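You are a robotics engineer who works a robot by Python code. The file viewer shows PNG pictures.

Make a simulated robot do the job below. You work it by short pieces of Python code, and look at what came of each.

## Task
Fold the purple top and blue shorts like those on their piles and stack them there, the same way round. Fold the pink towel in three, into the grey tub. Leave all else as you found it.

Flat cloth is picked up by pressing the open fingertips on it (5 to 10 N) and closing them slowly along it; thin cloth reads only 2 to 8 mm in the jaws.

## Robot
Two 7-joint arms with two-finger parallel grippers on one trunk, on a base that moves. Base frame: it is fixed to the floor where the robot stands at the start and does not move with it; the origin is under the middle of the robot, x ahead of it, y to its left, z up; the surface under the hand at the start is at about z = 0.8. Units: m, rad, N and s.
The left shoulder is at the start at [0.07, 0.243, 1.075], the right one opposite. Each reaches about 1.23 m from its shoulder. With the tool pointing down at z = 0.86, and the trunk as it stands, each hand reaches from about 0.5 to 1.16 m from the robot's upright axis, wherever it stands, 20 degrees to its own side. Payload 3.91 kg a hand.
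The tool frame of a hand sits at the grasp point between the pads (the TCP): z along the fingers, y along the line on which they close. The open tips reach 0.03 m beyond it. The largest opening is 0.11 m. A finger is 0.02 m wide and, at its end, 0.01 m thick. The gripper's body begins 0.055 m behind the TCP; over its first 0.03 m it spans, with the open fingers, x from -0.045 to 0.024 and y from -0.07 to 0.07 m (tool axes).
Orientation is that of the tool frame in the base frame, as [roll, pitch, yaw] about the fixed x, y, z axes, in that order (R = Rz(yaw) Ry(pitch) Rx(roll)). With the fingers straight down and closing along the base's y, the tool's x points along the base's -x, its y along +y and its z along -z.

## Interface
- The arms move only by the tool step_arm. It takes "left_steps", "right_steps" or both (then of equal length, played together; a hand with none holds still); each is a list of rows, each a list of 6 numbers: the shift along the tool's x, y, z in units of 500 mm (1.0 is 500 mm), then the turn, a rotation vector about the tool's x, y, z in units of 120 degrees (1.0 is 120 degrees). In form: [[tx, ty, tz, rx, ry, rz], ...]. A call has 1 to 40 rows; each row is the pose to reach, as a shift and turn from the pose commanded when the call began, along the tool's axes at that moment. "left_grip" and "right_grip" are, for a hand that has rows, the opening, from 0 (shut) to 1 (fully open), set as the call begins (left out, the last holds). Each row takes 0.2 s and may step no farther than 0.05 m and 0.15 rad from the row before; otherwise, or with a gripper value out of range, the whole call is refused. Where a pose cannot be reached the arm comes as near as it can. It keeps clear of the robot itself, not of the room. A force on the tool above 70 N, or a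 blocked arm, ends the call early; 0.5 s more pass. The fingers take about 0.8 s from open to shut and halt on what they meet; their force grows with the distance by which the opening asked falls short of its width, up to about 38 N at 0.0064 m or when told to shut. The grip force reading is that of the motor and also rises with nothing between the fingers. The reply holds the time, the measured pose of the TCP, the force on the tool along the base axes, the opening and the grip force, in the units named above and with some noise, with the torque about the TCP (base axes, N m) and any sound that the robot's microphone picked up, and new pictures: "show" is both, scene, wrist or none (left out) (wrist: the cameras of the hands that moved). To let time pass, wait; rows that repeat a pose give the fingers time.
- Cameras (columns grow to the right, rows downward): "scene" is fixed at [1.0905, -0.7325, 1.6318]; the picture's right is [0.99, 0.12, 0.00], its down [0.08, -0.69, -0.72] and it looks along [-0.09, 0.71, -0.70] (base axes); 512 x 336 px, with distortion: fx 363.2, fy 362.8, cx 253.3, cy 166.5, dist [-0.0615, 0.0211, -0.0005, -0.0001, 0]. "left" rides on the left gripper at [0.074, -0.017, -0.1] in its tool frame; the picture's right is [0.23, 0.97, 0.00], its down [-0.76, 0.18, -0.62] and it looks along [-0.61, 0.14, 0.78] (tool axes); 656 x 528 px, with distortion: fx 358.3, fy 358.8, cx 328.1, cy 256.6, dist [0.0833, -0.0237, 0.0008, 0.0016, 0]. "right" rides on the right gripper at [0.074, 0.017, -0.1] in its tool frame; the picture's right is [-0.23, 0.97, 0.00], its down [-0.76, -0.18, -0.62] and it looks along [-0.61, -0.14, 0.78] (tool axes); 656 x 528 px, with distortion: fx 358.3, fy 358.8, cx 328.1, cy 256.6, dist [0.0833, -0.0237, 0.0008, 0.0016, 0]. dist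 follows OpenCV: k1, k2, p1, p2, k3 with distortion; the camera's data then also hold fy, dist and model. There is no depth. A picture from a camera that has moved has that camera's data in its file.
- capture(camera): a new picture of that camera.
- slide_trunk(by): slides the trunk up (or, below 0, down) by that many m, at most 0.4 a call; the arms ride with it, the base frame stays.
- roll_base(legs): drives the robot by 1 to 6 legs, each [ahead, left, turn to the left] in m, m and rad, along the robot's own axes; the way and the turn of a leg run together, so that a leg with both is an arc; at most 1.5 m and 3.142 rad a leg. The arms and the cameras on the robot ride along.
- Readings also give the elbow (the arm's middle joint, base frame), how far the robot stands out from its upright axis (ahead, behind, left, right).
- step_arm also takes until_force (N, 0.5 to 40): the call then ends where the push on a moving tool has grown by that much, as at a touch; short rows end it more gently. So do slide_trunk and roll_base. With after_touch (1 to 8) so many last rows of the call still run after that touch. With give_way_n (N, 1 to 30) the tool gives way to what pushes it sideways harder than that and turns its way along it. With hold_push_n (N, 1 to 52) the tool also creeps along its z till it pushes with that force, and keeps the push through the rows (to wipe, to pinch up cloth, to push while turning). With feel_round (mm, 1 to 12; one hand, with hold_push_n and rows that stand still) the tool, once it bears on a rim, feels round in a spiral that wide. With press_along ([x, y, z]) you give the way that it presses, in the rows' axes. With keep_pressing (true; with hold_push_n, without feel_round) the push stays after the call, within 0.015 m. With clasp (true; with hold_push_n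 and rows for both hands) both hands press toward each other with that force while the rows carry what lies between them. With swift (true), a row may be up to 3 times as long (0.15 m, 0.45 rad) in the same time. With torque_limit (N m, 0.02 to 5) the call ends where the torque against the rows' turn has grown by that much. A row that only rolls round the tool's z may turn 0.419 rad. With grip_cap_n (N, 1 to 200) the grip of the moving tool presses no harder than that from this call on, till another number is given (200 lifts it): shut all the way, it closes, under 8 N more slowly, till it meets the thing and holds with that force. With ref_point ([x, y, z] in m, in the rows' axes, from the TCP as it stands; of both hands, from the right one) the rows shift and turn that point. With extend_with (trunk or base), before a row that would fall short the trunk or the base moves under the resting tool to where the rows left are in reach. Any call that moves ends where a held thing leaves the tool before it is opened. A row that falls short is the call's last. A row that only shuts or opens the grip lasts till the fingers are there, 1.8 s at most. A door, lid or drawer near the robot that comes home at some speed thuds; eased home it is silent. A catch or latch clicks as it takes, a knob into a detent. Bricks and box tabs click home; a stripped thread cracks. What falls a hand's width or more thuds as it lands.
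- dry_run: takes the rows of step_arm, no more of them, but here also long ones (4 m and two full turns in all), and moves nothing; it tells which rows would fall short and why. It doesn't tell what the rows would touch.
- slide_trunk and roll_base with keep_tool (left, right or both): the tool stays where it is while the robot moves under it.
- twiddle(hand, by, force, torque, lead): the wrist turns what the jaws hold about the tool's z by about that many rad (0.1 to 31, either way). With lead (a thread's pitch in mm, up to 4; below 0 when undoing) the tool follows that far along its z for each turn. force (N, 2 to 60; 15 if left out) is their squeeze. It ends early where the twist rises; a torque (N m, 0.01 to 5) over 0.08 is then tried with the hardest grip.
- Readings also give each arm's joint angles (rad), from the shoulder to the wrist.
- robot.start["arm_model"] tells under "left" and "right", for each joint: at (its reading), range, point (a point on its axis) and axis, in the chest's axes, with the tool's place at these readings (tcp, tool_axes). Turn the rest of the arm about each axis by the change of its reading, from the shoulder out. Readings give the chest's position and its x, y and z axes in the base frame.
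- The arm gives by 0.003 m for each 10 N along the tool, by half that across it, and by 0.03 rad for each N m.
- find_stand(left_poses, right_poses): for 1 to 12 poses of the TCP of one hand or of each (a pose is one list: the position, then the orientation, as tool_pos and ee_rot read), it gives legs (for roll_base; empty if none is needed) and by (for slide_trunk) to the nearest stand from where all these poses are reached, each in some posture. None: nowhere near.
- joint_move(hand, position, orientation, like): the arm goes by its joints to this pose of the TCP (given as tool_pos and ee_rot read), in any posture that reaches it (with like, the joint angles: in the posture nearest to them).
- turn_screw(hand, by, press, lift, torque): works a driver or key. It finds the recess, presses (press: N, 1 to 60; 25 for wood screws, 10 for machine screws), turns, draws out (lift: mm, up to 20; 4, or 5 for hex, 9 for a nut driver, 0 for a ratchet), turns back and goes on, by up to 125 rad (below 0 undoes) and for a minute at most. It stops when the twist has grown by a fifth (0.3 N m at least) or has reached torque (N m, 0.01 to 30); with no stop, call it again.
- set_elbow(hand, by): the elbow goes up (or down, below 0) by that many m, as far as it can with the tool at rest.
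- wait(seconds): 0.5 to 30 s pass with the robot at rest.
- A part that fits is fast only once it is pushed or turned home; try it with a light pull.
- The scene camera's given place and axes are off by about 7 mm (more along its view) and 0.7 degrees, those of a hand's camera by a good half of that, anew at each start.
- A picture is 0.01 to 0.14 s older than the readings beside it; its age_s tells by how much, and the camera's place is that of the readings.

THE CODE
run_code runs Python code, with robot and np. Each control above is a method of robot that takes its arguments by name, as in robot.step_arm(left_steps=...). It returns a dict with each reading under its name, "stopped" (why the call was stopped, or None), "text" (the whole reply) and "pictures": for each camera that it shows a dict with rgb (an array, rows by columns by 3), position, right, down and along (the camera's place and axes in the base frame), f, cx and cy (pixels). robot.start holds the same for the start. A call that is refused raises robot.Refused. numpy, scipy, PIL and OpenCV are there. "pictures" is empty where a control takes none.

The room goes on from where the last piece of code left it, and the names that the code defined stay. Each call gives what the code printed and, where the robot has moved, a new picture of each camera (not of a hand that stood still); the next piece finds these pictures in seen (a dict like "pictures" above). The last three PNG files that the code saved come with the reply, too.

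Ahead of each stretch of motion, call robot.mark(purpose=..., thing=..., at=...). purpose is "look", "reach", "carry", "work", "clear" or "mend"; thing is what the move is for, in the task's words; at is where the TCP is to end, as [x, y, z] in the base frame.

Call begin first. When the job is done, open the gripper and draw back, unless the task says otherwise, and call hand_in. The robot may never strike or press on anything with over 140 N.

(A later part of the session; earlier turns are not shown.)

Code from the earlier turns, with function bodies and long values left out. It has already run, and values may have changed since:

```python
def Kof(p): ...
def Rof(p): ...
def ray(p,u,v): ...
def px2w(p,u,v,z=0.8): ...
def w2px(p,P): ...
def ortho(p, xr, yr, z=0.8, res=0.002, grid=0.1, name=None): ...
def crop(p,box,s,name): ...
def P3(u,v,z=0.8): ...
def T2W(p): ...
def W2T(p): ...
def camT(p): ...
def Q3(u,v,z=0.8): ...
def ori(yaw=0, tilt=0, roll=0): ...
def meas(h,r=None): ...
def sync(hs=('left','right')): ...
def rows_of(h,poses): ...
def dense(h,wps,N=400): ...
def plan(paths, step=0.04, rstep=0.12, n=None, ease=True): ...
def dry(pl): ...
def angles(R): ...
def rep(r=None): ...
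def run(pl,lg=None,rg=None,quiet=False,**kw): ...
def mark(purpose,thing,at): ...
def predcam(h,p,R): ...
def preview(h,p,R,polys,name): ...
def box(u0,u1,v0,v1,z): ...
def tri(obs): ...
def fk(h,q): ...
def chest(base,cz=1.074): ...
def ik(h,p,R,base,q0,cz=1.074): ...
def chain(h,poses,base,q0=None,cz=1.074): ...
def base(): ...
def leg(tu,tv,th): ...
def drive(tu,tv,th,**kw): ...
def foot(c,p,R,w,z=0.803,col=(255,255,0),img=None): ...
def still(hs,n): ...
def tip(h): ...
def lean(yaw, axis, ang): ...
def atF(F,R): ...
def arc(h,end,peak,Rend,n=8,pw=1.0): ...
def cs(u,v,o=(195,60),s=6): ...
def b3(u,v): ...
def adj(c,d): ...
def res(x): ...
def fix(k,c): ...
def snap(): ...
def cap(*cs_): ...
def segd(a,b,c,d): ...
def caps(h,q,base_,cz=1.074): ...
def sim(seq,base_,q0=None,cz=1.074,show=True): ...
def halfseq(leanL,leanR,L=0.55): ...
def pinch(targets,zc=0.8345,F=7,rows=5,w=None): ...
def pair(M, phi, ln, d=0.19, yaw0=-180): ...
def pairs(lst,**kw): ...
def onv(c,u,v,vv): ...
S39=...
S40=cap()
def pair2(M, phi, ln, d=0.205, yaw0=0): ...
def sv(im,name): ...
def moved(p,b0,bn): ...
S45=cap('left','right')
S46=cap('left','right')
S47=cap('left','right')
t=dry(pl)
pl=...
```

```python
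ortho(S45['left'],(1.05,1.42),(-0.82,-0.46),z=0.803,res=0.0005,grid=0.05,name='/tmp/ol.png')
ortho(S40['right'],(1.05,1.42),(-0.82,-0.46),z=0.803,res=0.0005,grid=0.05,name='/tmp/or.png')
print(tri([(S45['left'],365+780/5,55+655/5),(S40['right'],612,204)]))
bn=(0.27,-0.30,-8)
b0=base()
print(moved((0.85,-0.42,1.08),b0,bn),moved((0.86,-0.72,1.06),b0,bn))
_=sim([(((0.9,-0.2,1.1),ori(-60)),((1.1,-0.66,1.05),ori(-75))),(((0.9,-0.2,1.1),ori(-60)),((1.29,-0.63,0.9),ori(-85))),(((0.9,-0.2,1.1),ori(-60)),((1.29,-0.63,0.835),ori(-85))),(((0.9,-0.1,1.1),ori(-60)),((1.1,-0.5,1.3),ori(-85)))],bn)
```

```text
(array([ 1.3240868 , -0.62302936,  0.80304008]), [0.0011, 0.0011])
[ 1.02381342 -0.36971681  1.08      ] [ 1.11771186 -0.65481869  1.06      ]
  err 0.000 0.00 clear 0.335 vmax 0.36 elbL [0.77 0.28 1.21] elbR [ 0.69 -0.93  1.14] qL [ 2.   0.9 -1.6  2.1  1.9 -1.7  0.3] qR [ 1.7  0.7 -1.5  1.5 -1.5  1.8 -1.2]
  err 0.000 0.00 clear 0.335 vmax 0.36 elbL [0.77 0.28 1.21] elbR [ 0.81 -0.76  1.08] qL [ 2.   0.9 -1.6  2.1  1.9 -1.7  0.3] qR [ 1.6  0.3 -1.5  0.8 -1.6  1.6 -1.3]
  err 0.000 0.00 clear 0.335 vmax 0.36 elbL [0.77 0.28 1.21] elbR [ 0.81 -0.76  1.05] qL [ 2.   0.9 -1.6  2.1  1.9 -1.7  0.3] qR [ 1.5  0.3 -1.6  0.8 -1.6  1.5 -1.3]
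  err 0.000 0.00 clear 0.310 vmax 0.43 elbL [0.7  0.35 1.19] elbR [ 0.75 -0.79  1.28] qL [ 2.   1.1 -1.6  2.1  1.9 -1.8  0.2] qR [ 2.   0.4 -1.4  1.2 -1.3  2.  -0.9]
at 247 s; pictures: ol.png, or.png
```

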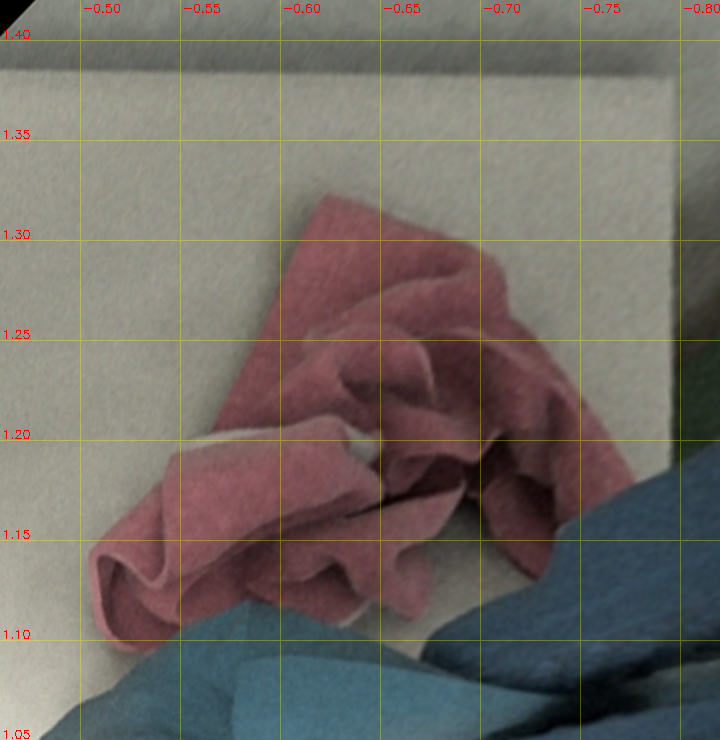

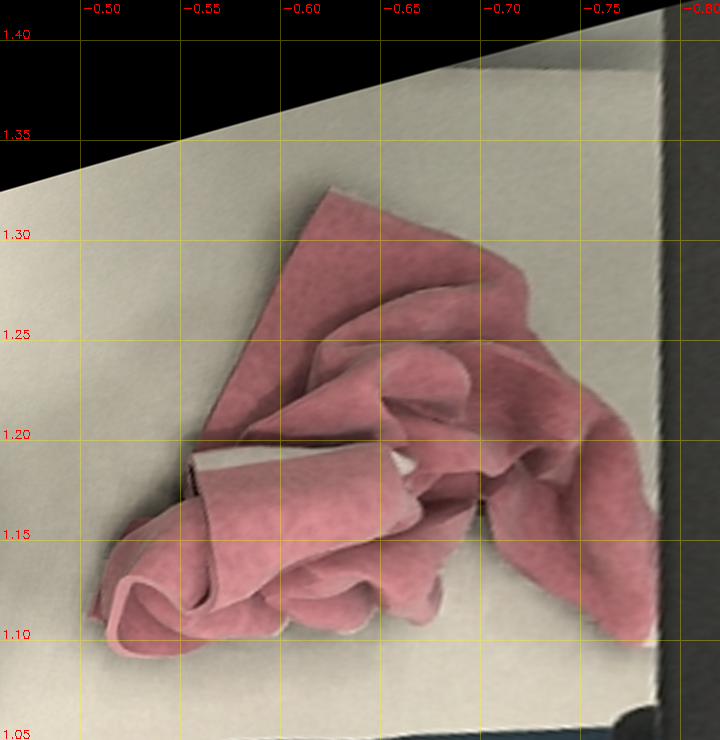

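```python
mark('clear','blue shorts',(0.80,-0.36,1.08))
pl=plan({'left':[((0.873,-0.46,0.93),ori(-90)),((0.80,-0.36,1.08),ori(-70))]},step=0.045)
r=run(pl,quiet=True)
mark('reach','pink towel',(1.288,-0.637,0.833))
r=drive(0.27,-0.30,-8)
pl=plan({'right':[((1.24,-0.645,1.0),ori(-70)),((1.288,-0.637,0.915),ori(-70))]},step=0.04)
t=dry(pl); print(t)
if 'fall short' not in t:
    r=run(pl,rg=0.39)
S48=cap('left','right')
sv(foot(S48['right'],np.array([1.288,-0.637,0.833]),ori(-70),0.043,z=0.803),'fr')
```

```text
t 252.4 stopped None base [ 0.278 -0.299] -8.0 out [0.94, 0.27, 0.61, 0.65] chest z 1.0743
  left [ 0.9591 -0.3275  1.079 ] [-53.8   0.2  -0.1] F [ 0.1 -0.1  0.6] w 0.0398 gf 0.0 elb [0.85 0.16 1.23] q [ 1.91  0.64 -1.58  1.93  1.88 -1.64  0.5 ]
  right [ 1.1127 -0.6589  1.0609] [-73.8   0.1   0.1] F [0.6 0.3 0.3] w 0.0496 gf 0.0 elb [ 0.69 -0.92  1.15] q [ 1.73  0.7  -1.46  1.48 -1.48  1.79 -1.2 ]
every row is in reach
t 255.0 stopped None base [ 0.278 -0.299] -8.0 out [1.11, 0.27, 0.62, 0.49] chest z 1.0744
  left [ 0.959  -0.3263  1.0788] [-53.8   0.3  -0.1] F [-0.2  0.2  0.7] w 0.0398 gf 0.0 elb [0.85 0.16 1.23] q [ 1.91  0.64 -1.58  1.93  1.88 -1.64  0.5 ]
  right [ 1.2876 -0.6368  0.9158] [-70.2   0.   -0.2] F [0.4 0.5 0.1] w 0.0426 gf 0.1 elb [ 0.8  -0.78  1.09] q [ 1.59  0.38 -1.52  0.89 -1.6   1.63 -1.54]
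  * right joints allow a turn about the tool's z of [4.538, -1.396]
at 255 s; pictures: scene, right, left, fr.png
```

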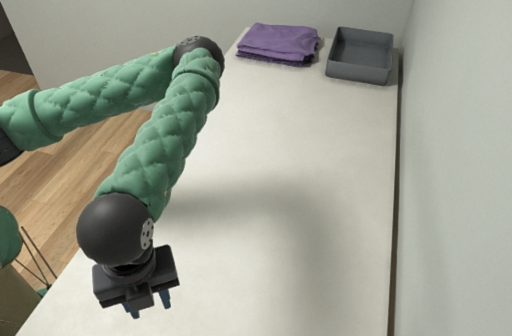

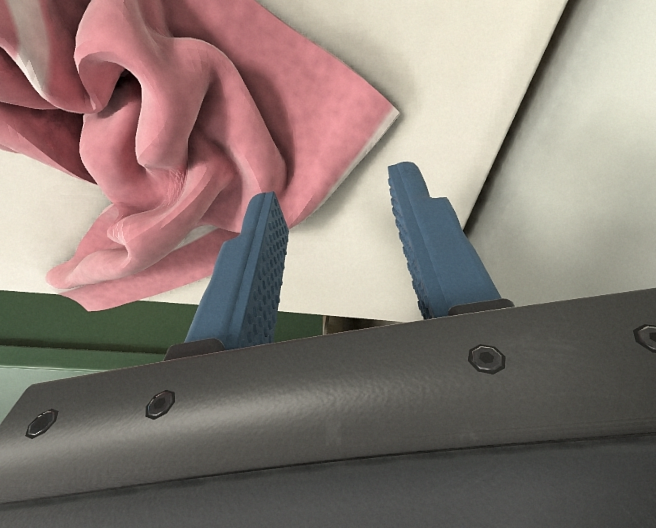

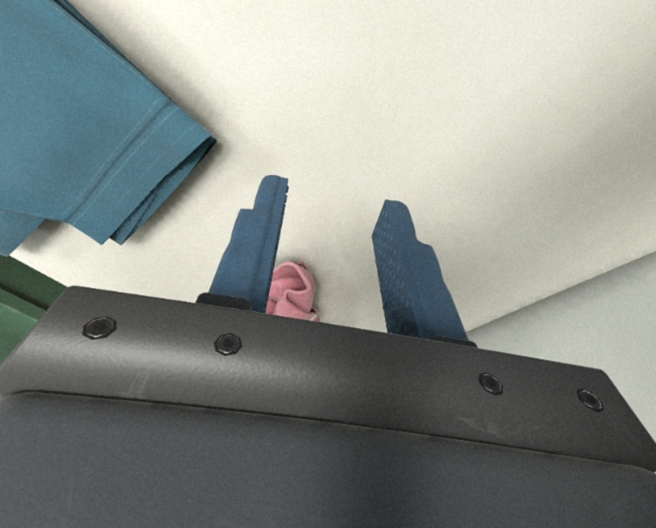

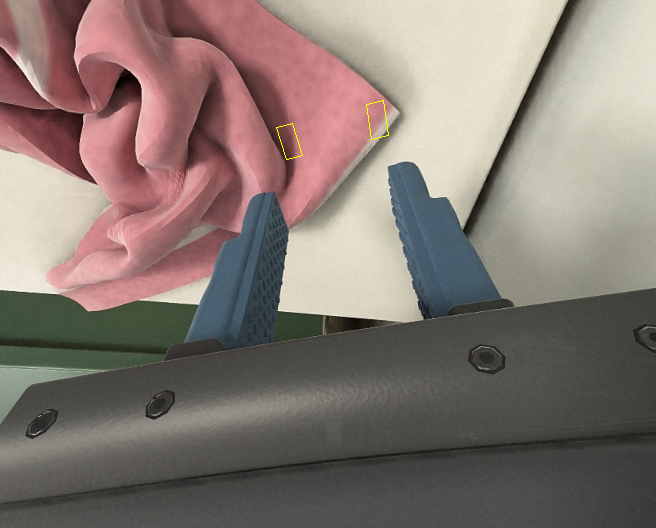

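```python
crop(S48['right'],(230,0,430,250),5,'/tmp/c1.png')
crop(S48['right'],(0,0,320,330),3,'/tmp/c2.png')
crop(S40['right'],(400,140,630,330),5,'/tmp/c3.png')
```

```text
at 255 s; pictures: c1.png, c2.png, c3.png
```

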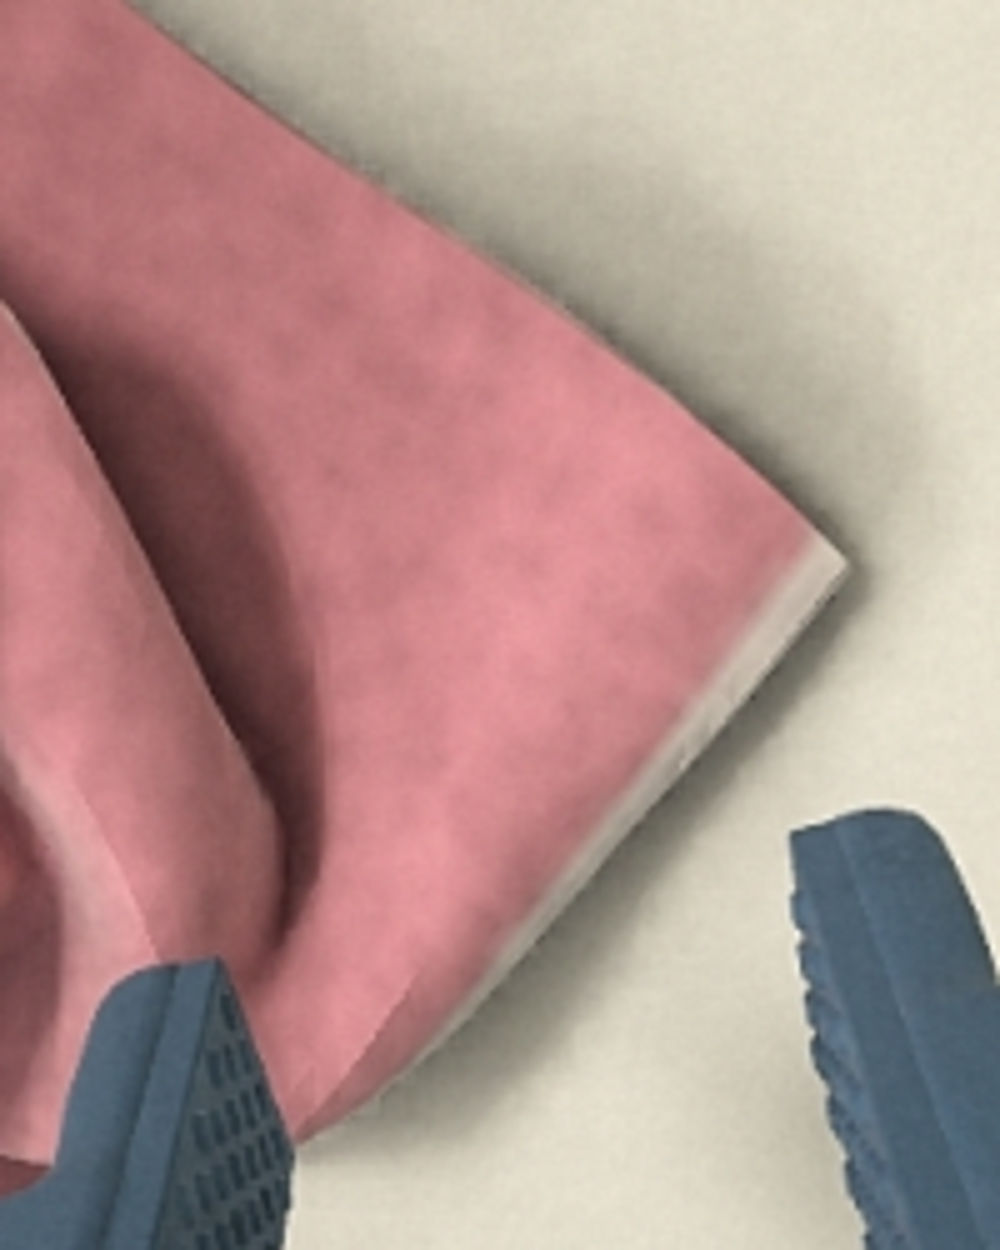

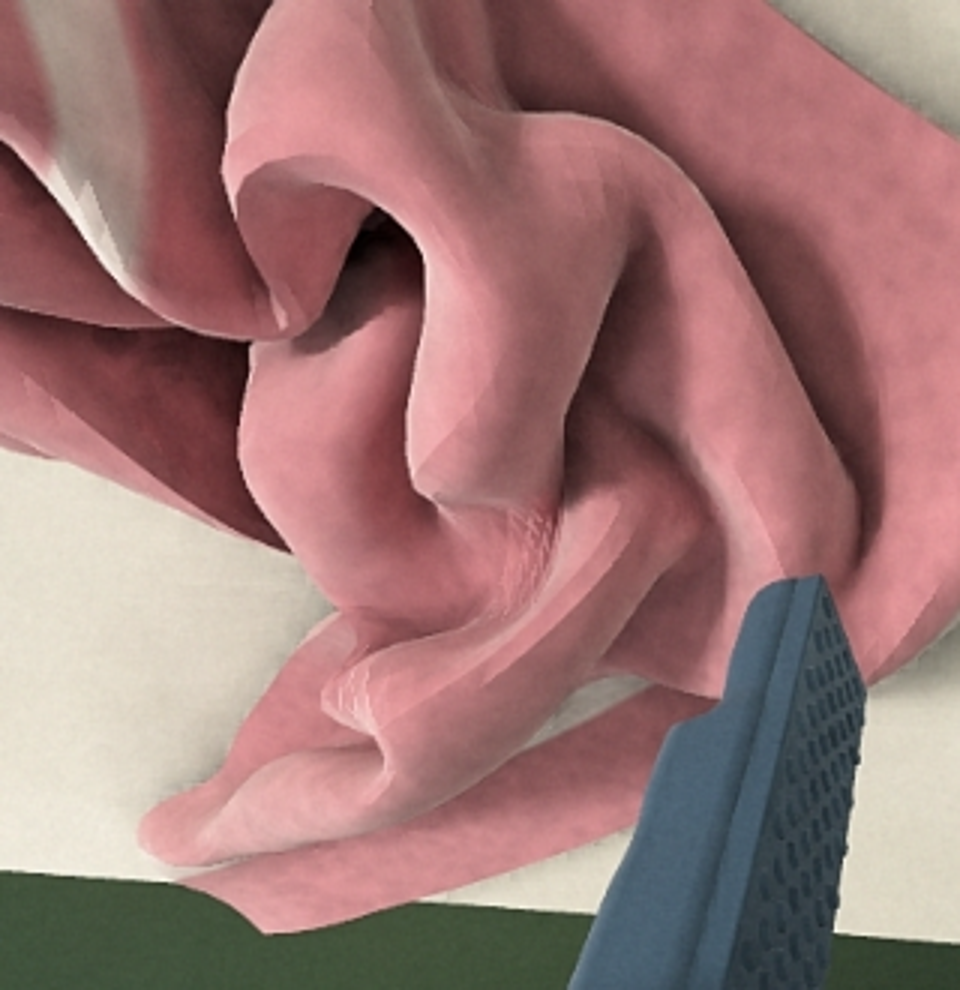

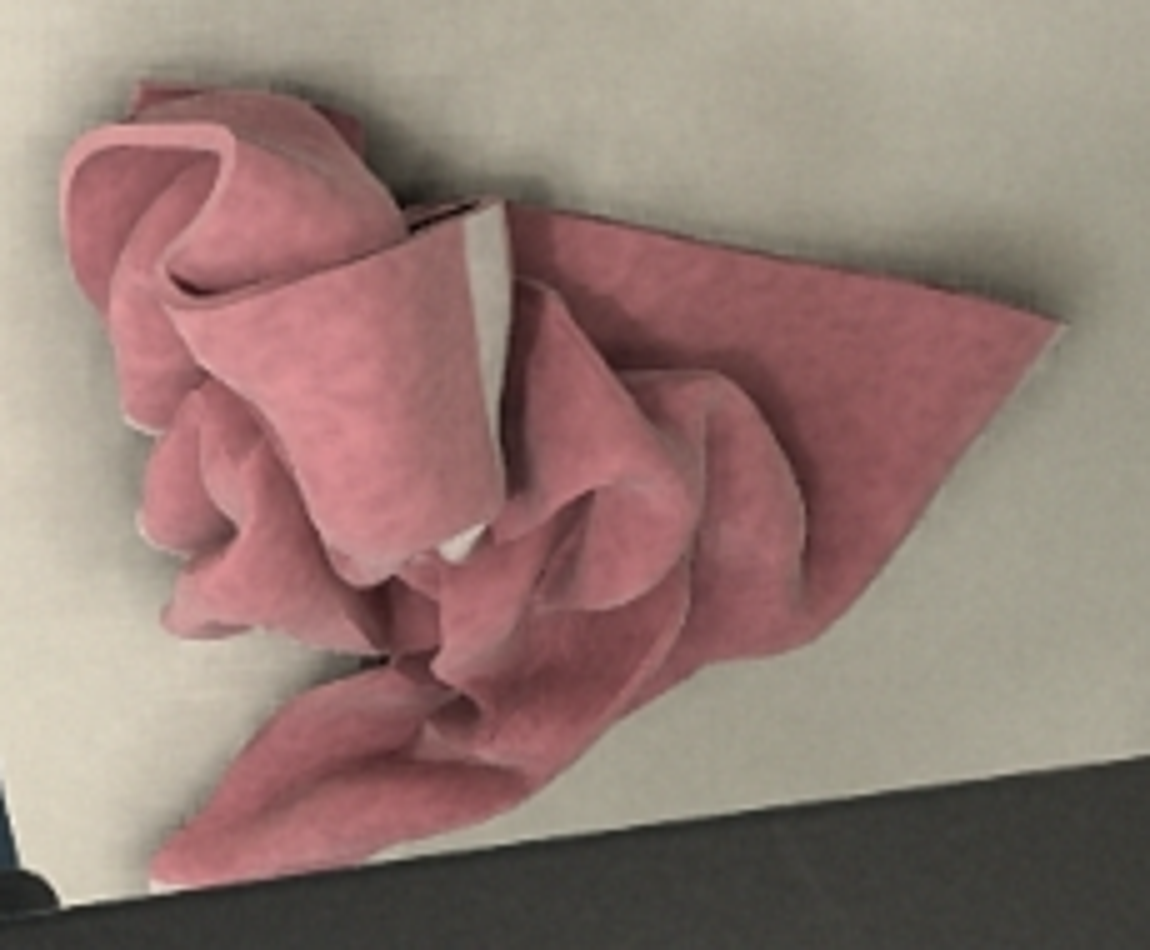

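```python
crop(S45['right'],(400,0,580,140),6,'/tmp/c1.png')
ortho(S48['right'],(1.05,1.38),(-0.84,-0.56),z=0.803,res=0.0004,grid=0.02,name='/tmp/or.png')
print(tri([(S45['left'],365+780/5,55+655/5),(S40['right'],612,204),(S48['right'],400,113)]))
print(tri([(S45['right'],428,123),(S48['right'],88,311)]))
S48b=seen
for nm,S in (('45',S45),('47',S47),('48',S48)):
    print(nm,S['right']['position'] if 'position' in S['right'] else S['right'].keys())
```

```text
(array([ 1.3248946 , -0.62334513,  0.80221694]), [0.0011, 0.0011, 0.0004])
(array([ 1.10708002, -0.80521713,  0.80800334]), [0.0008, 0.0008])
45 [ 0.95817976 -0.62912282  1.24190313]
47 [ 0.72992077 -0.61159069  1.13133663]
48 [ 1.27770204 -0.56224997  1.01535958]
at 255 s; pictures: c1.png, or.png
```

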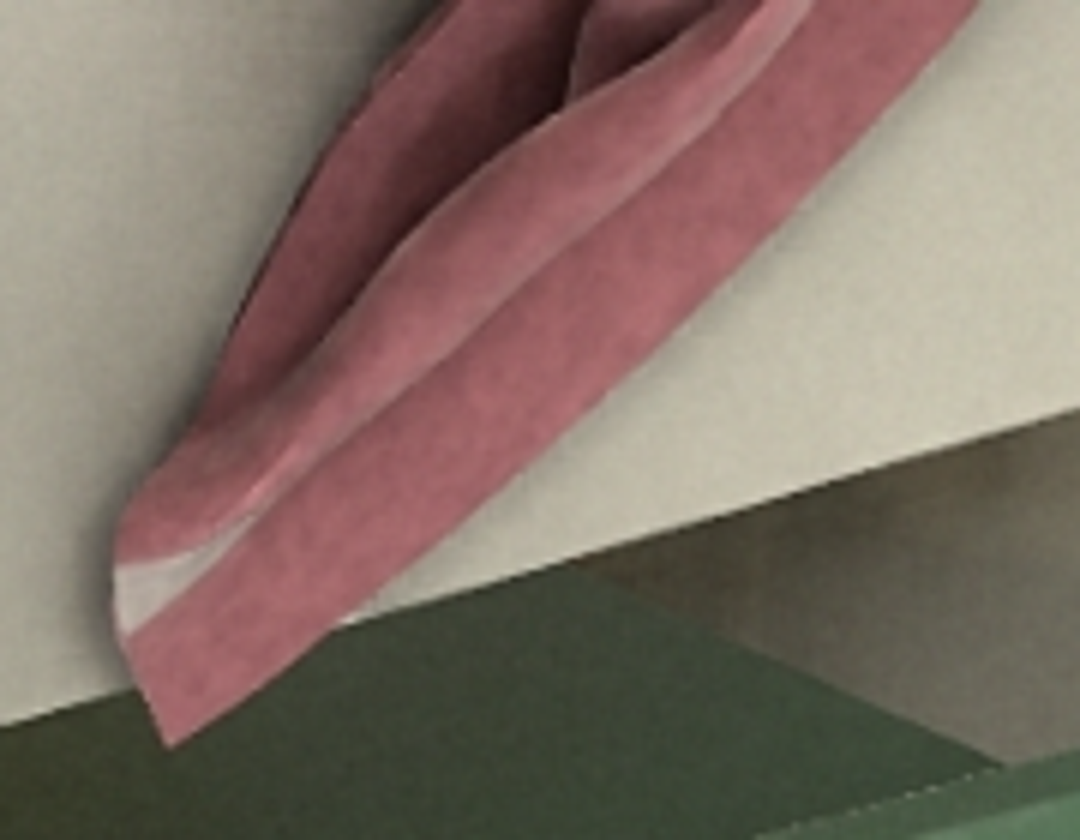

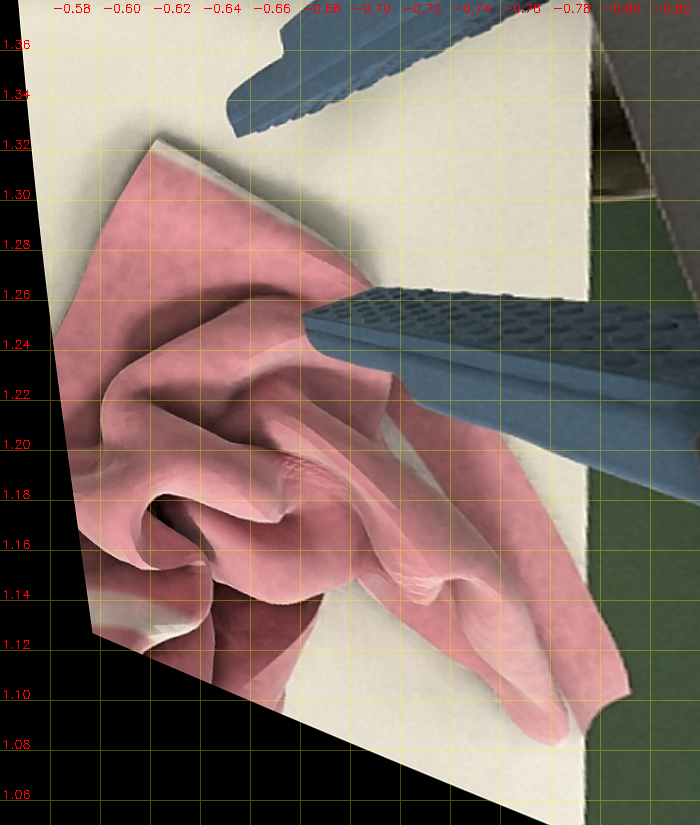

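```python
C2=np.array([1.324,-0.623]); e2=np.array([-0.55,-0.835]); n2=np.array([-0.835,0.55])
C1=np.array([1.107,-0.805]); e1=np.array([0.88,0.475]); n1=np.array([-0.475,0.88])
pL=C2+0.022*e2+0.018*n2; pR=C1+0.025*e1+0.008*n1
print(pL,pR)
for bn in (tuple(base()),(0.28,-0.40,-12),(0.28,-0.42,-18)):
    print(bn)
    _=sim([(((*pL,0.92),ori(-123)),((*pR,0.92),ori(-152))),(((*pL,0.832),ori(-123)),((*pR,0.832),ori(-152))),(((1.15,-0.45,1.2),ori(-105)),((1.07,-0.72,1.2),ori(-110))),(((1.0,-0.3,1.5),ori(-90)),((1.0,-0.6,1.5),ori(-90)))],bn)
```

```text
[ 1.29687 -0.63147] [ 1.1252   -0.786085]
(np.float64(0.278038070879866), np.float64(-0.2989610863329919), np.float64(-7.99087476710785))
  err 0.024 0.05 clear 0.080 vmax 0.01 elbL [ 0.84 -0.35  1.09] elbR [ 0.66 -0.97  1.08] qL [ 1.6 -0.3 -1.7  0.1  1.7 -1.5 -1.5] qR [ 1.6  0.8 -1.5  1.4 -1.6  1.6 -0. ]
  err 0.024 0.05 clear 0.080 vmax 0.01 elbL [ 0.84 -0.35  1.05] elbR [ 0.66 -0.97  1.04] qL [ 1.5 -0.3 -1.7  0.1  1.7 -1.5 -1.5] qR [ 1.5  0.8 -1.5  1.4 -1.6  1.5 -0. ]
  err 0.000 0.00 clear 0.129 vmax 0.04 elbL [ 0.89 -0.04  1.27] elbR [ 0.67 -0.94  1.19] qL [ 2.   0.2 -1.6  1.1  1.9 -1.8 -0.8] qR [ 1.8  0.7 -1.4  1.4 -1.4  2.  -0.6]
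  err 0.000 0.00 clear 0.147 vmax 0.14 elbL [0.73 0.06 1.47] elbR [ 0.59 -0.79  1.47] qL [ 2.5  0.4 -1.8  1.2  2.3 -2.  -0.6] qR [ 2.5  0.4 -2.   1.1 -0.8  2.  -1.1]
(0.28, -0.4, -12)
  err 0.000 0.00 clear 0.081 vmax -0.10 elbL [ 0.93 -0.29  1.11] elbR [ 0.69 -1.03  1.08] qL [ 1.6  0.1 -1.7  0.7  1.7 -1.6 -1.3] qR [ 1.6  0.6 -1.5  1.4 -1.6  1.6  0.1]
  err 0.000 0.00 clear 0.081 vmax -0.10 elbL [ 0.93 -0.3   1.07] elbR [ 0.69 -1.03  1.04] qL [ 1.6  0.1 -1.7  0.7  1.7 -1.5 -1.3] qR [ 1.5  0.6 -1.5  1.4 -1.6  1.5  0.1]
  err 0.000 0.00 clear 0.129 vmax 0.04 elbL [ 0.89 -0.04  1.27] elbR [ 0.7 -1.   1.2] qL [ 2.   0.5 -1.6  1.3  1.9 -1.8 -0.8] qR [ 1.8  0.6 -1.4  1.4 -1.4  1.9 -0.5]
  err 0.000 0.00 clear 0.147 vmax 0.12 elbL [0.7  0.04 1.47] elbR [ 0.62 -0.84  1.47] qL [ 2.6  0.6 -2.   1.3  2.3 -2.  -0.7] qR [ 2.4  0.3 -1.8  1.1 -0.8  2.  -1. ]
(0.28, -0.42, -18)
  err 0.000 0.00 clear 0.081 vmax -0.14 elbL [ 0.96 -0.26  1.12] elbR [ 0.69 -1.02  1.08] qL [ 1.7  0.3 -1.7  0.9  1.7 -1.5 -1.2] qR [ 1.6  0.5 -1.5  1.3 -1.6  1.6  0.1]
  err 0.000 0.00 clear 0.081 vmax -0.14 elbL [ 0.96 -0.26  1.07] elbR [ 0.68 -1.02  1.04] qL [ 1.6  0.3 -1.7  0.9  1.7 -1.5 -1.2] qR [ 1.5  0.5 -1.5  1.3 -1.6  1.5  0.1]
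  err 0.000 0.00 clear 0.129 vmax 0.04 elbL [ 0.9  -0.04  1.25] elbR [ 0.69 -0.99  1.21] qL [ 2.   0.7 -1.6  1.4  1.9 -1.8 -0.7] qR [ 1.8  0.4 -1.4  1.3 -1.4  1.9 -0.5]
  err 0.000 0.00 clear 0.147 vmax 0.12 elbL [0.7  0.04 1.47] elbR [ 0.61 -0.82  1.47] qL [ 2.7  0.7 -2.2  1.4  2.4 -2.  -0.7] qR [ 2.4  0.1 -1.8  1.  -0.8  2.  -1. ]
at 255 s; pictures: none, as the robot has not moved
```

```python
bn=(0.28,-0.37,-17); b0=base()
rows,_=sim([(((*pL,0.92),ori(-123)),((*pR,0.92),ori(-152))),(((*pL,0.832),ori(-123)),((*pR,0.832),ori(-152)))],bn)
dh=bn[2]-b0[2]
qR=moved((1.125,-0.786,1.0),bn,b0); qL=moved((1.16,-0.50,1.06),bn,b0); print(qR,qL)
mark('reach','pink towel',(*pR,0.832))
pl=plan({'right':[((1.26,-0.63,0.98),ori(-85)),(qR,ori(-152-dh))],'left':[((1.03,-0.315,1.075),ori(-70)),(qL,ori(-105-dh))]},step=0.045,rstep=0.14)
t=dry(pl); print(t,len(pl['left']))
if 'fall short' not in t and rows[:,0].max()<0.002:
    r=run(pl,lg=0.36,rg=0.36,quiet=True)
    r=drive(*bn)
    pl=plan({'right':[((*pR,0.97),ori(-152)),((*pR,0.925),ori(-152))],'left':[((1.26,-0.595,1.0),ori(-118)),((*pL,0.925),ori(-123))]},step=0.04)
    t=dry(pl); print(t)
    if 'fall short' not in t:
        r=run(pl)
        S49=cap('left','right')
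        sv(foot(S49['right'],np.array([*pR,0.833]),ori(-152),0.04,z=0.803),'fr')
        sv(foot(S49['left'],np.array([*pL,0.833]),ori(-123),0.04,z=0.803),'fl')
```

```text
err 0.000 0.00 clear 0.081 vmax -0.08 elbL [ 0.95 -0.27  1.11] elbR [ 0.67 -0.99  1.08] qL [ 1.6  0.1 -1.7  0.7  1.7 -1.6 -1.3] qR [ 1.6  0.5 -1.5  1.3 -1.6  1.6  0. ]
  err 0.000 0.00 clear 0.081 vmax -0.08 elbL [ 0.95 -0.28  1.07] elbR [ 0.67 -0.99  1.04] qL [ 1.6  0.1 -1.7  0.7  1.7 -1.5 -1.3] qR [ 1.5  0.5 -1.5  1.3 -1.6  1.5  0. ]
[ 1.17775583 -0.57750902  1.        ] [ 1.1675388  -0.28955657  1.06      ]
every row is in reach 12
t 259.5 stopped None base [ 0.28  -0.368] -17.7 out [1.02, 0.27, 0.58, 0.57] chest z 1.0749
  left [ 1.1597 -0.5053  1.0589] [-1.053e+02 -1.000e-01  0.000e+00] F [-0.6 -0.7  0.8] w 0.0398 gf 0.1 elb [ 0.94 -0.05  1.18] q [ 1.8   0.56 -1.58  1.46  1.74 -1.7  -0.63]
  right [ 1.1226 -0.7919  0.9986] [-1.521e+02 -0.000e+00 -1.000e-01] F [ 0.3 -0.  -0.1] w 0.0396 gf 0.1 elb [ 0.66 -1.    1.13] q [ 1.67  0.53 -1.48  1.34 -1.53  1.71  0.02]
every row is in reach
t 262.2 stopped None base [ 0.278 -0.368] -17.2 out [1.11, 0.27, 0.39, 0.57] chest z 1.0761
  left [ 1.2965 -0.63    0.9258] [-122.8   -0.2    0. ] F [-0.   0.2  0.5] w 0.0398 gf 0.0 elb [ 0.95 -0.25  1.11] q [ 1.64  0.19 -1.61  0.8   1.63 -1.59 -1.23]
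  right [ 1.125  -0.7844  0.9258] [-152.1    0.     0. ] F [0.7 0.3 0.2] w 0.0396 gf 0.0 elb [ 0.66 -1.    1.09] q [ 1.6   0.53 -1.51  1.36 -1.58  1.64  0.04]
  * left joints allow a turn about the tool's z of [1.571, -4.189]
  * right joints allow a turn about the tool's z of [2.967, -2.967]
at 262 s; pictures: scene, right, left, fr.png, fl.png
```

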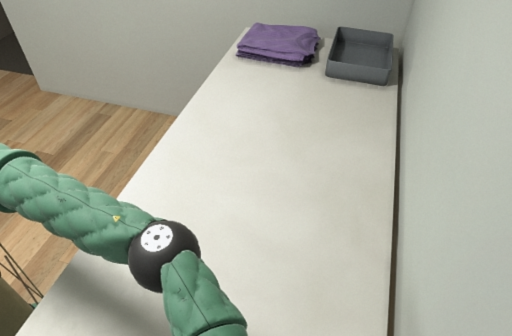

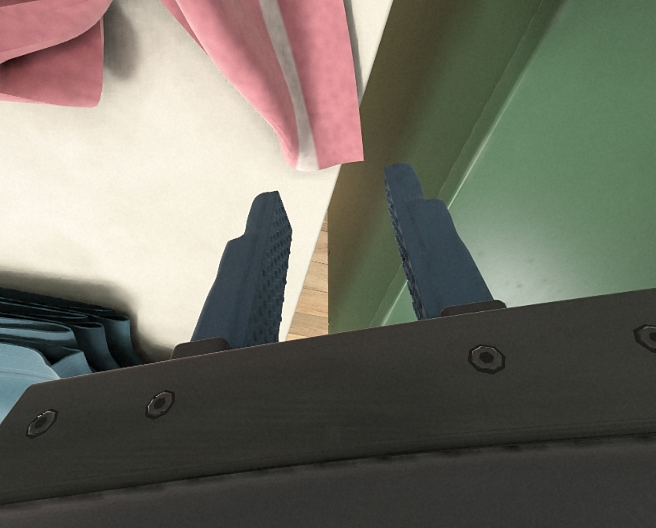

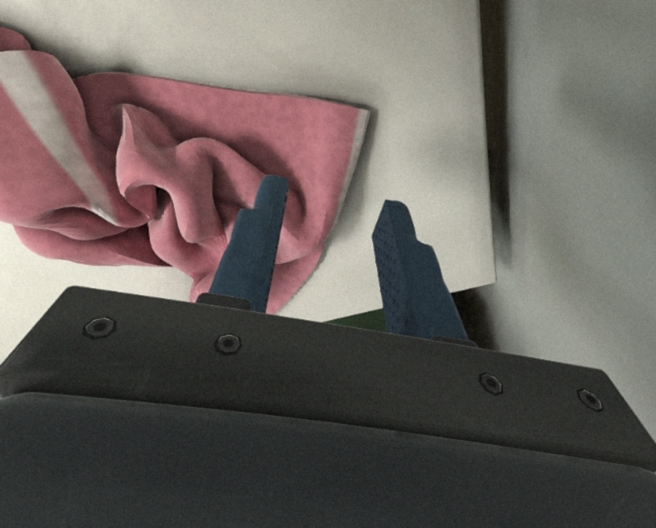

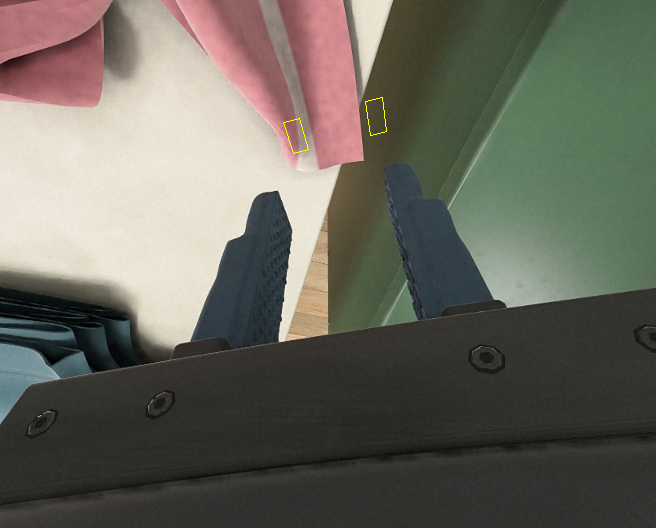

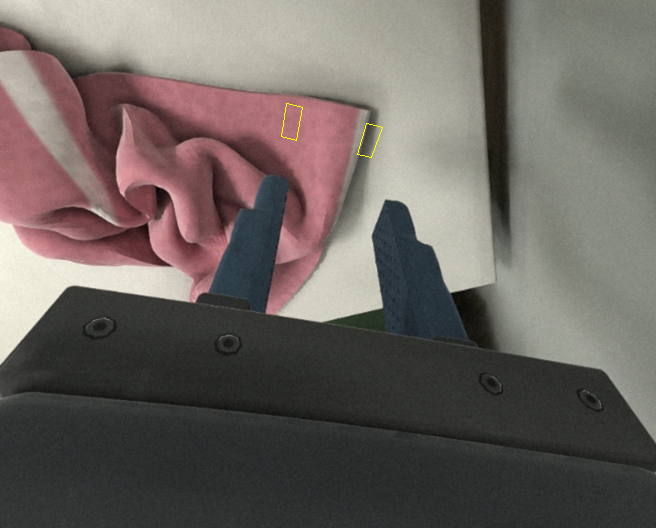

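```python
crop(S49['right'],(220,40,400,190),6,'/tmp/c1.png')
crop(S49['left'],(250,70,410,300),5,'/tmp/c2.png')
print(tri([(S45['right'],428,123),(S48['right'],88,311),(S49['right'],363,160)]))
print(tri([(S45['right'],421.5,106),(S49['right'],319,168)]))
print(tri([(S45['right'],419.3,94),(S49['right'],298,168)]))
print(tri([(S40['right'],612,204),(S48['right'],400,113),(S49['left'],370,110)]))
```

```text
(array([ 1.10804314, -0.80718518,  0.80590796]), [0.0018, 0.002, 0.0026])
(array([ 1.09940517, -0.78210359,  0.80903261]), [0.0002, 0.0002])
(array([ 1.0969609 , -0.76835155,  0.8104956 ]), [0.0009, 0.0009])
(array([ 1.32427048, -0.62423605,  0.80433624]), [0.0011, 0.0018, 0.003])
at 262 s; pictures: c1.png, c2.png
```

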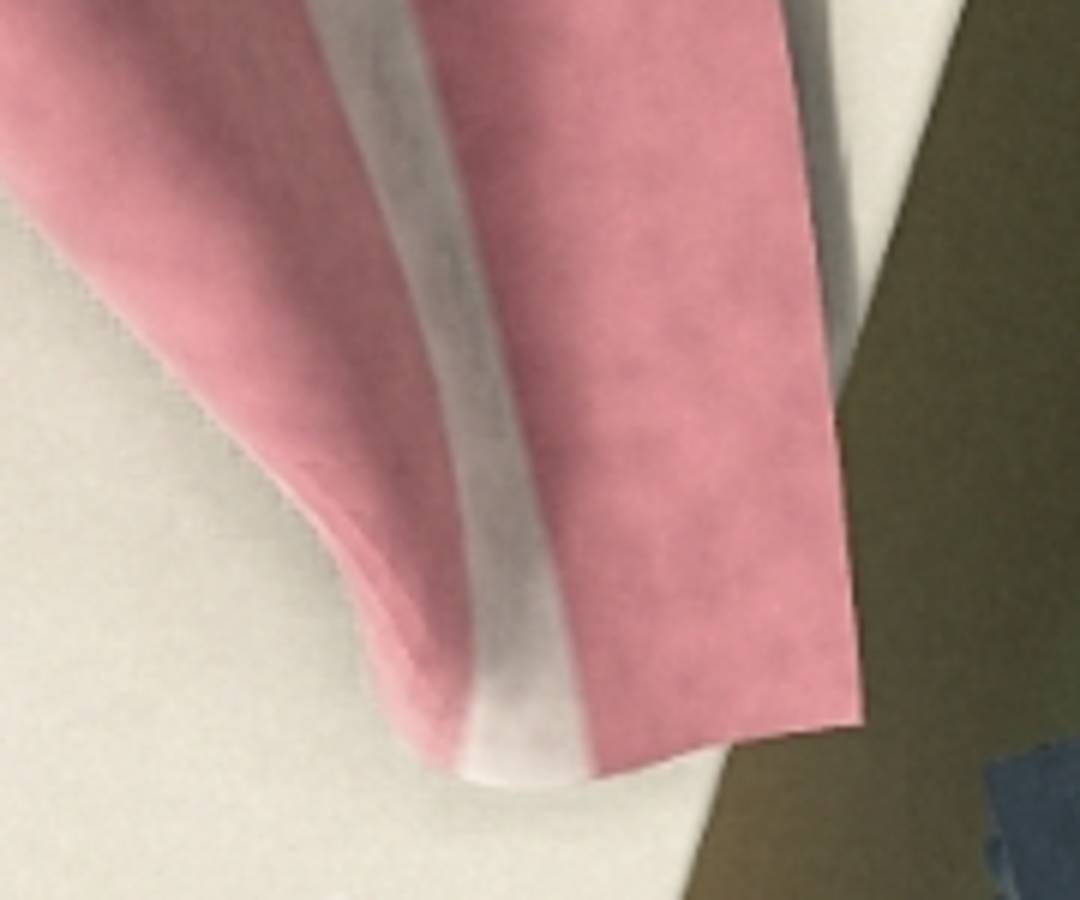

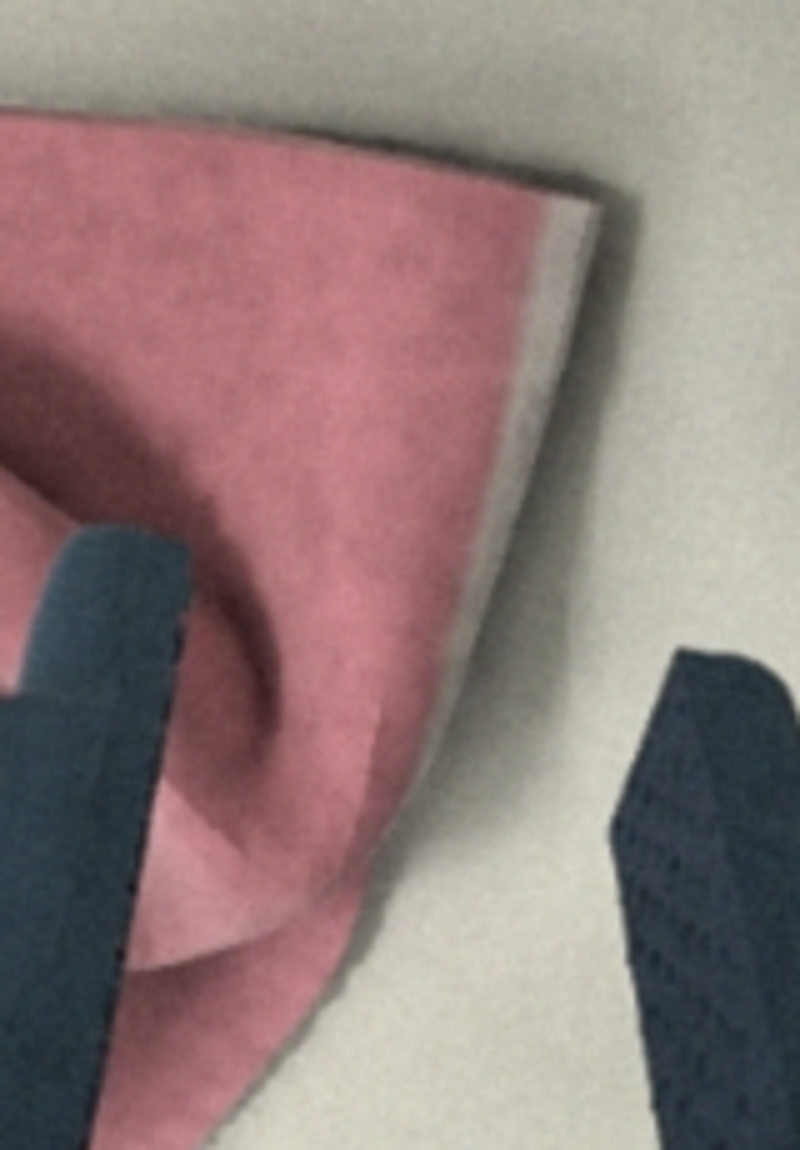

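```python
pL=C2+0.025*e2+0.015*n2; pR=np.array([1.125,-0.7844])+0.002*n1
r=pinch({'left':(pL,ori(-123)),'right':(pR,ori(-152))},zc=0.836,F=6)
```

```text
{'left': (array([ 1.2971, -0.6347,  0.8352]), [0.4, -0.4, 5.5]), 'right': (array([ 1.1239, -0.7814,  0.8351]), [0.0, 0.6, 5.5])}
t 269.7 stopped None base [ 0.278 -0.368] -17.2 out [1.11, 0.27, 0.38, 0.57] chest z 1.0739
  left [ 1.2971 -0.6348  0.8352] [-1.229e+02  1.000e-01 -1.000e-01] F [ 0.1 -0.3  6. ] w 0.0078 gf 6.8 elb [ 0.95 -0.26  1.06] q [ 1.56  0.17 -1.64  0.77  1.61 -1.5  -1.25]
  right [ 1.1236 -0.781   0.8352] [-1.518e+02 -4.000e-01  1.000e-01] F [0.9 1.2 5.8] w 0.0043 gf 23.4 elb [ 0.66 -1.    1.04] q [ 1.51  0.53 -1.54  1.36 -1.64  1.54  0.04]
  * left_mean force [-0.25, -0.26, 6.05]
  * right_mean force [0.49, 1.07, 5.86]
  * left joints allow a turn about the tool's z of [1.571, -4.189]
  * right joints allow a turn about the tool's z of [2.967, -2.967]
at 270 s; pictures: scene, right, left
```

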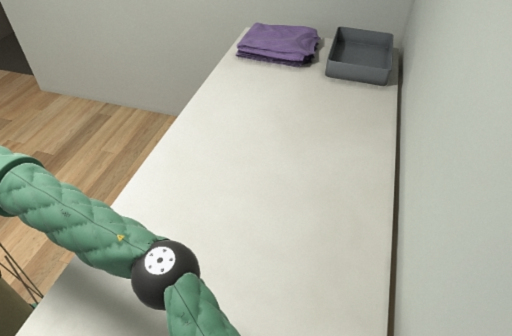

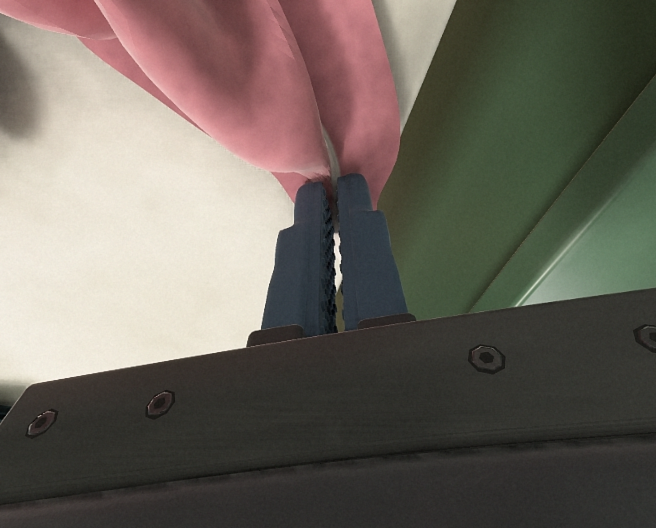

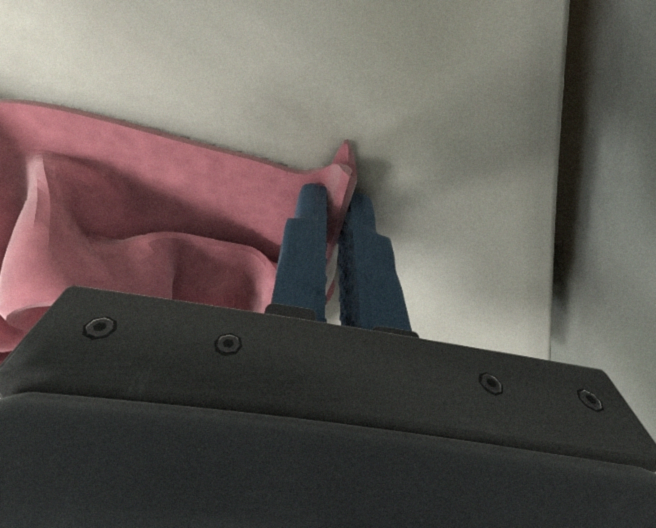

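```python
mark('work','pink towel',(1.0,0.0,1.45))
pl=plan({'left':[((1.297,-0.635,0.845),ori(-123)),((1.26,-0.58,0.97),ori(-118))],'right':[((1.124,-0.781,0.845),ori(-152)),((1.12,-0.755,0.97),ori(-135))]},step=0.025)
t=dry(pl); print(t)
if 'fall short' not in t:
    r=run(pl,lg=0,rg=0,grip_cap_n=200)
```

```text
every row is in reach
t 272.1 stopped None base [ 0.278 -0.368] -17.2 out [1.06, 0.27, 0.48, 0.56] chest z 1.0707
  left [ 1.2595 -0.5795  0.9675] [-1.181e+02 -1.000e-01  2.000e-01] F [-0.3 -0.1  0.3] w 0.0074 gf 4.6 elb [ 0.95 -0.17  1.13] q [ 1.69  0.35 -1.59  1.07  1.65 -1.63 -1.04]
  right [ 1.1213 -0.7544  0.9669] [-135.2    0.2   -0.3] F [ 1.   0.3 -0.1] w 0.0043 gf 23.0 elb [ 0.67 -0.98  1.11] q [ 1.64  0.51 -1.49  1.37 -1.54  1.69 -0.22]
  * left joints allow a turn about the tool's z of [1.92, -4.014]
  * right joints allow a turn about the tool's z of [3.142, -2.618]
at 272 s; pictures: scene, right, left
```

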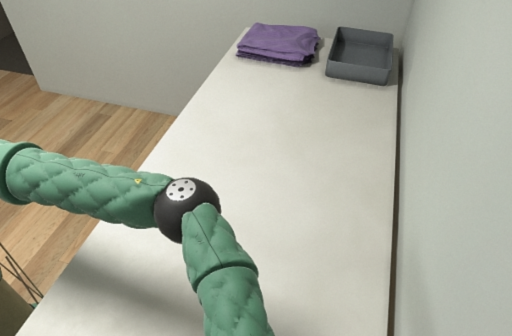

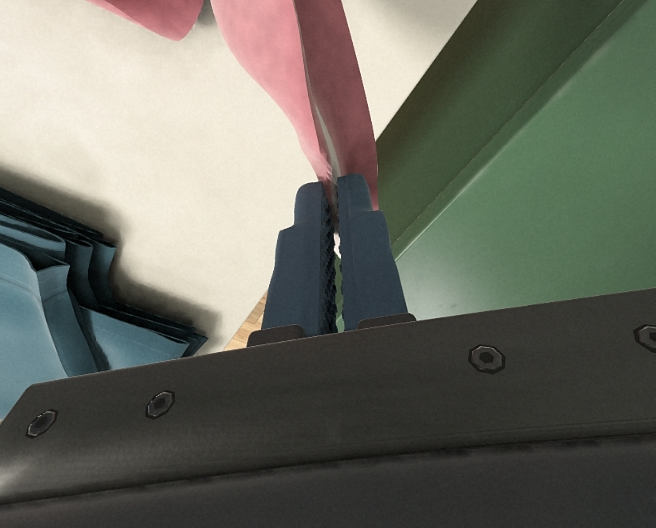

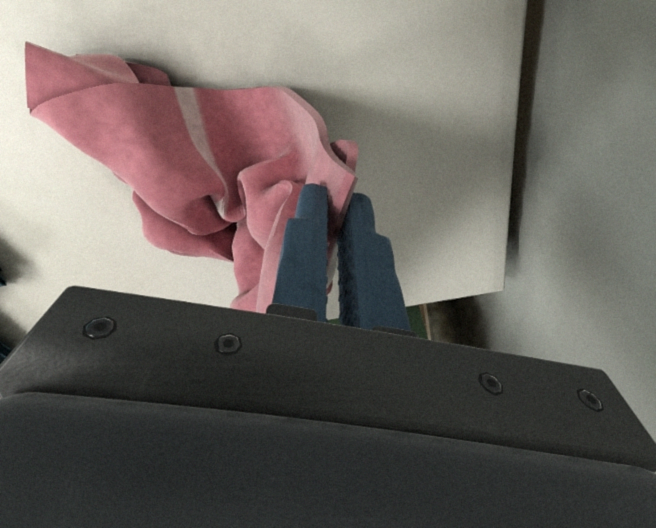

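```python
b0=base(); bn=(0.2,0.2,0)
qL=moved((1.11,0.2+0.13,1.2),bn,b0); qR=moved((1.11,0.2-0.13,1.2),bn,b0); print(qL,qR)
pl=plan({'left':[(qL,ori(-90+b0[2]))],'right':[(qR,ori(-90+b0[2]))]},step=0.03)
t=dry(pl); print(t)
if 'fall short' not in t:
    r=run(pl)
```

```text
[ 1.18612263 -0.5119101   1.2       ] [ 1.10941976 -0.7603385   1.2       ]
every row is in reach
t 274.8 stopped None base [ 0.278 -0.368] -17.2 out [0.98, 0.27, 0.54, 0.53] chest z 1.0716
  left [ 1.1841 -0.5119  1.1974] [-107.5    0.5    0.2] F [-2.3 -7.2  0.4] w 0.0046 gf 38.0 elb [ 0.93 -0.1   1.24] q [ 1.91  0.47 -1.5   1.24  1.78 -1.86 -0.76]
  right [ 1.1126 -0.7559  1.1983] [-107.1   -0.    -0.2] F [ 2.5  7.7 -0.4] w 0.0041 gf 37.9 elb [ 0.66 -0.95  1.26] q [ 1.96  0.44 -1.6   1.21 -1.29  1.82 -0.78]
  * left joints allow a turn about the tool's z of [2.094, -3.84]
  * right joints allow a turn about the tool's z of [4.014, -2.094]
at 275 s; pictures: scene, right, left
```

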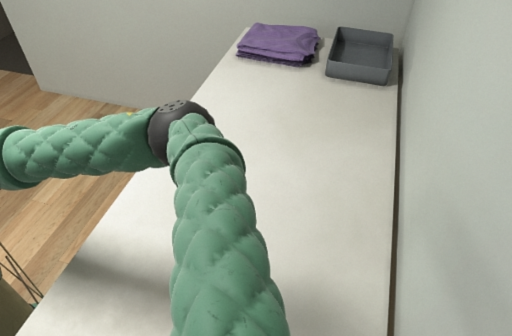

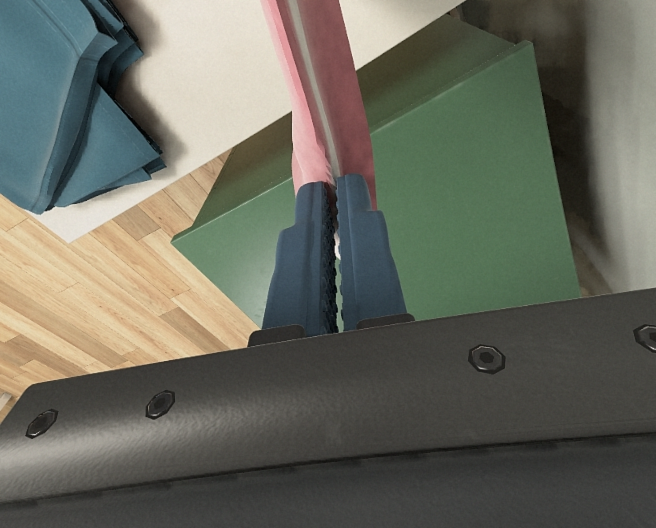

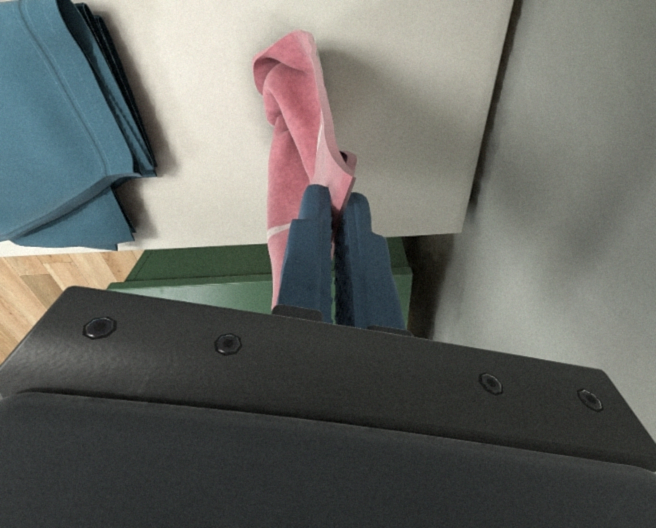

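```python
b0=base()
dT=0.245
qL=moved((1.08,0.2+dT/2,1.27),bn,b0); qR=moved((1.08,0.2-dT/2,1.27),bn,b0)
qL0=moved((1.105,0.2+dT/2,1.21),bn,b0); qR0=moved((1.105,0.2-dT/2,1.21),bn,b0)
pl=plan({'left':[(qL0,ori(-90+b0[2]))],'right':[(qR0,ori(-90+b0[2]))]},n=2)
r=run(pl)
r=drive(*bn)
```

```text
t 276.7 stopped None base [ 0.278 -0.368] -17.2 out [0.97, 0.27, 0.53, 0.53] chest z 1.0696
  left [ 1.1778 -0.5158  1.207 ] [-107.5    0.2    0.2] F [-0.7 -1.7  0.1] w 0.0046 gf 37.9 elb [ 0.92 -0.1   1.26] q [ 1.96  0.46 -1.57  1.23  1.84 -1.83 -0.76]
  right [ 1.1061 -0.754   1.2093] [-107.2    0.3   -0.2] F [1.1 2.5 0.2] w 0.0041 gf 38.2 elb [ 0.65 -0.95  1.27] q [ 1.98  0.44 -1.59  1.21 -1.28  1.84 -0.77]
  * left joints allow a turn about the tool's z of [2.094, -3.84]
  * right joints allow a turn about the tool's z of [3.84, -2.094]
t 280.6 stopped None base [0.201 0.198] -0.5 out [0.97, 0.27, 0.53, 0.53] chest z 1.0698
  left [1.107  0.3127 1.2072] [-90.6   0.1   0.2] F [-0.3 -1.9  0.4] w 0.0045 gf 37.6 elb [0.74 0.64 1.26] q [ 1.96  0.46 -1.57  1.23  1.84 -1.83 -0.76]
  right [1.1066 0.0643 1.2093] [-90.6   0.3  -0.1] F [0.7 2.4 0.1] w 0.0041 gf 38.0 elb [ 0.73 -0.25  1.27] q [ 1.98  0.44 -1.59  1.22 -1.28  1.83 -0.77]
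at 281 s; pictures: scene, right, left
```

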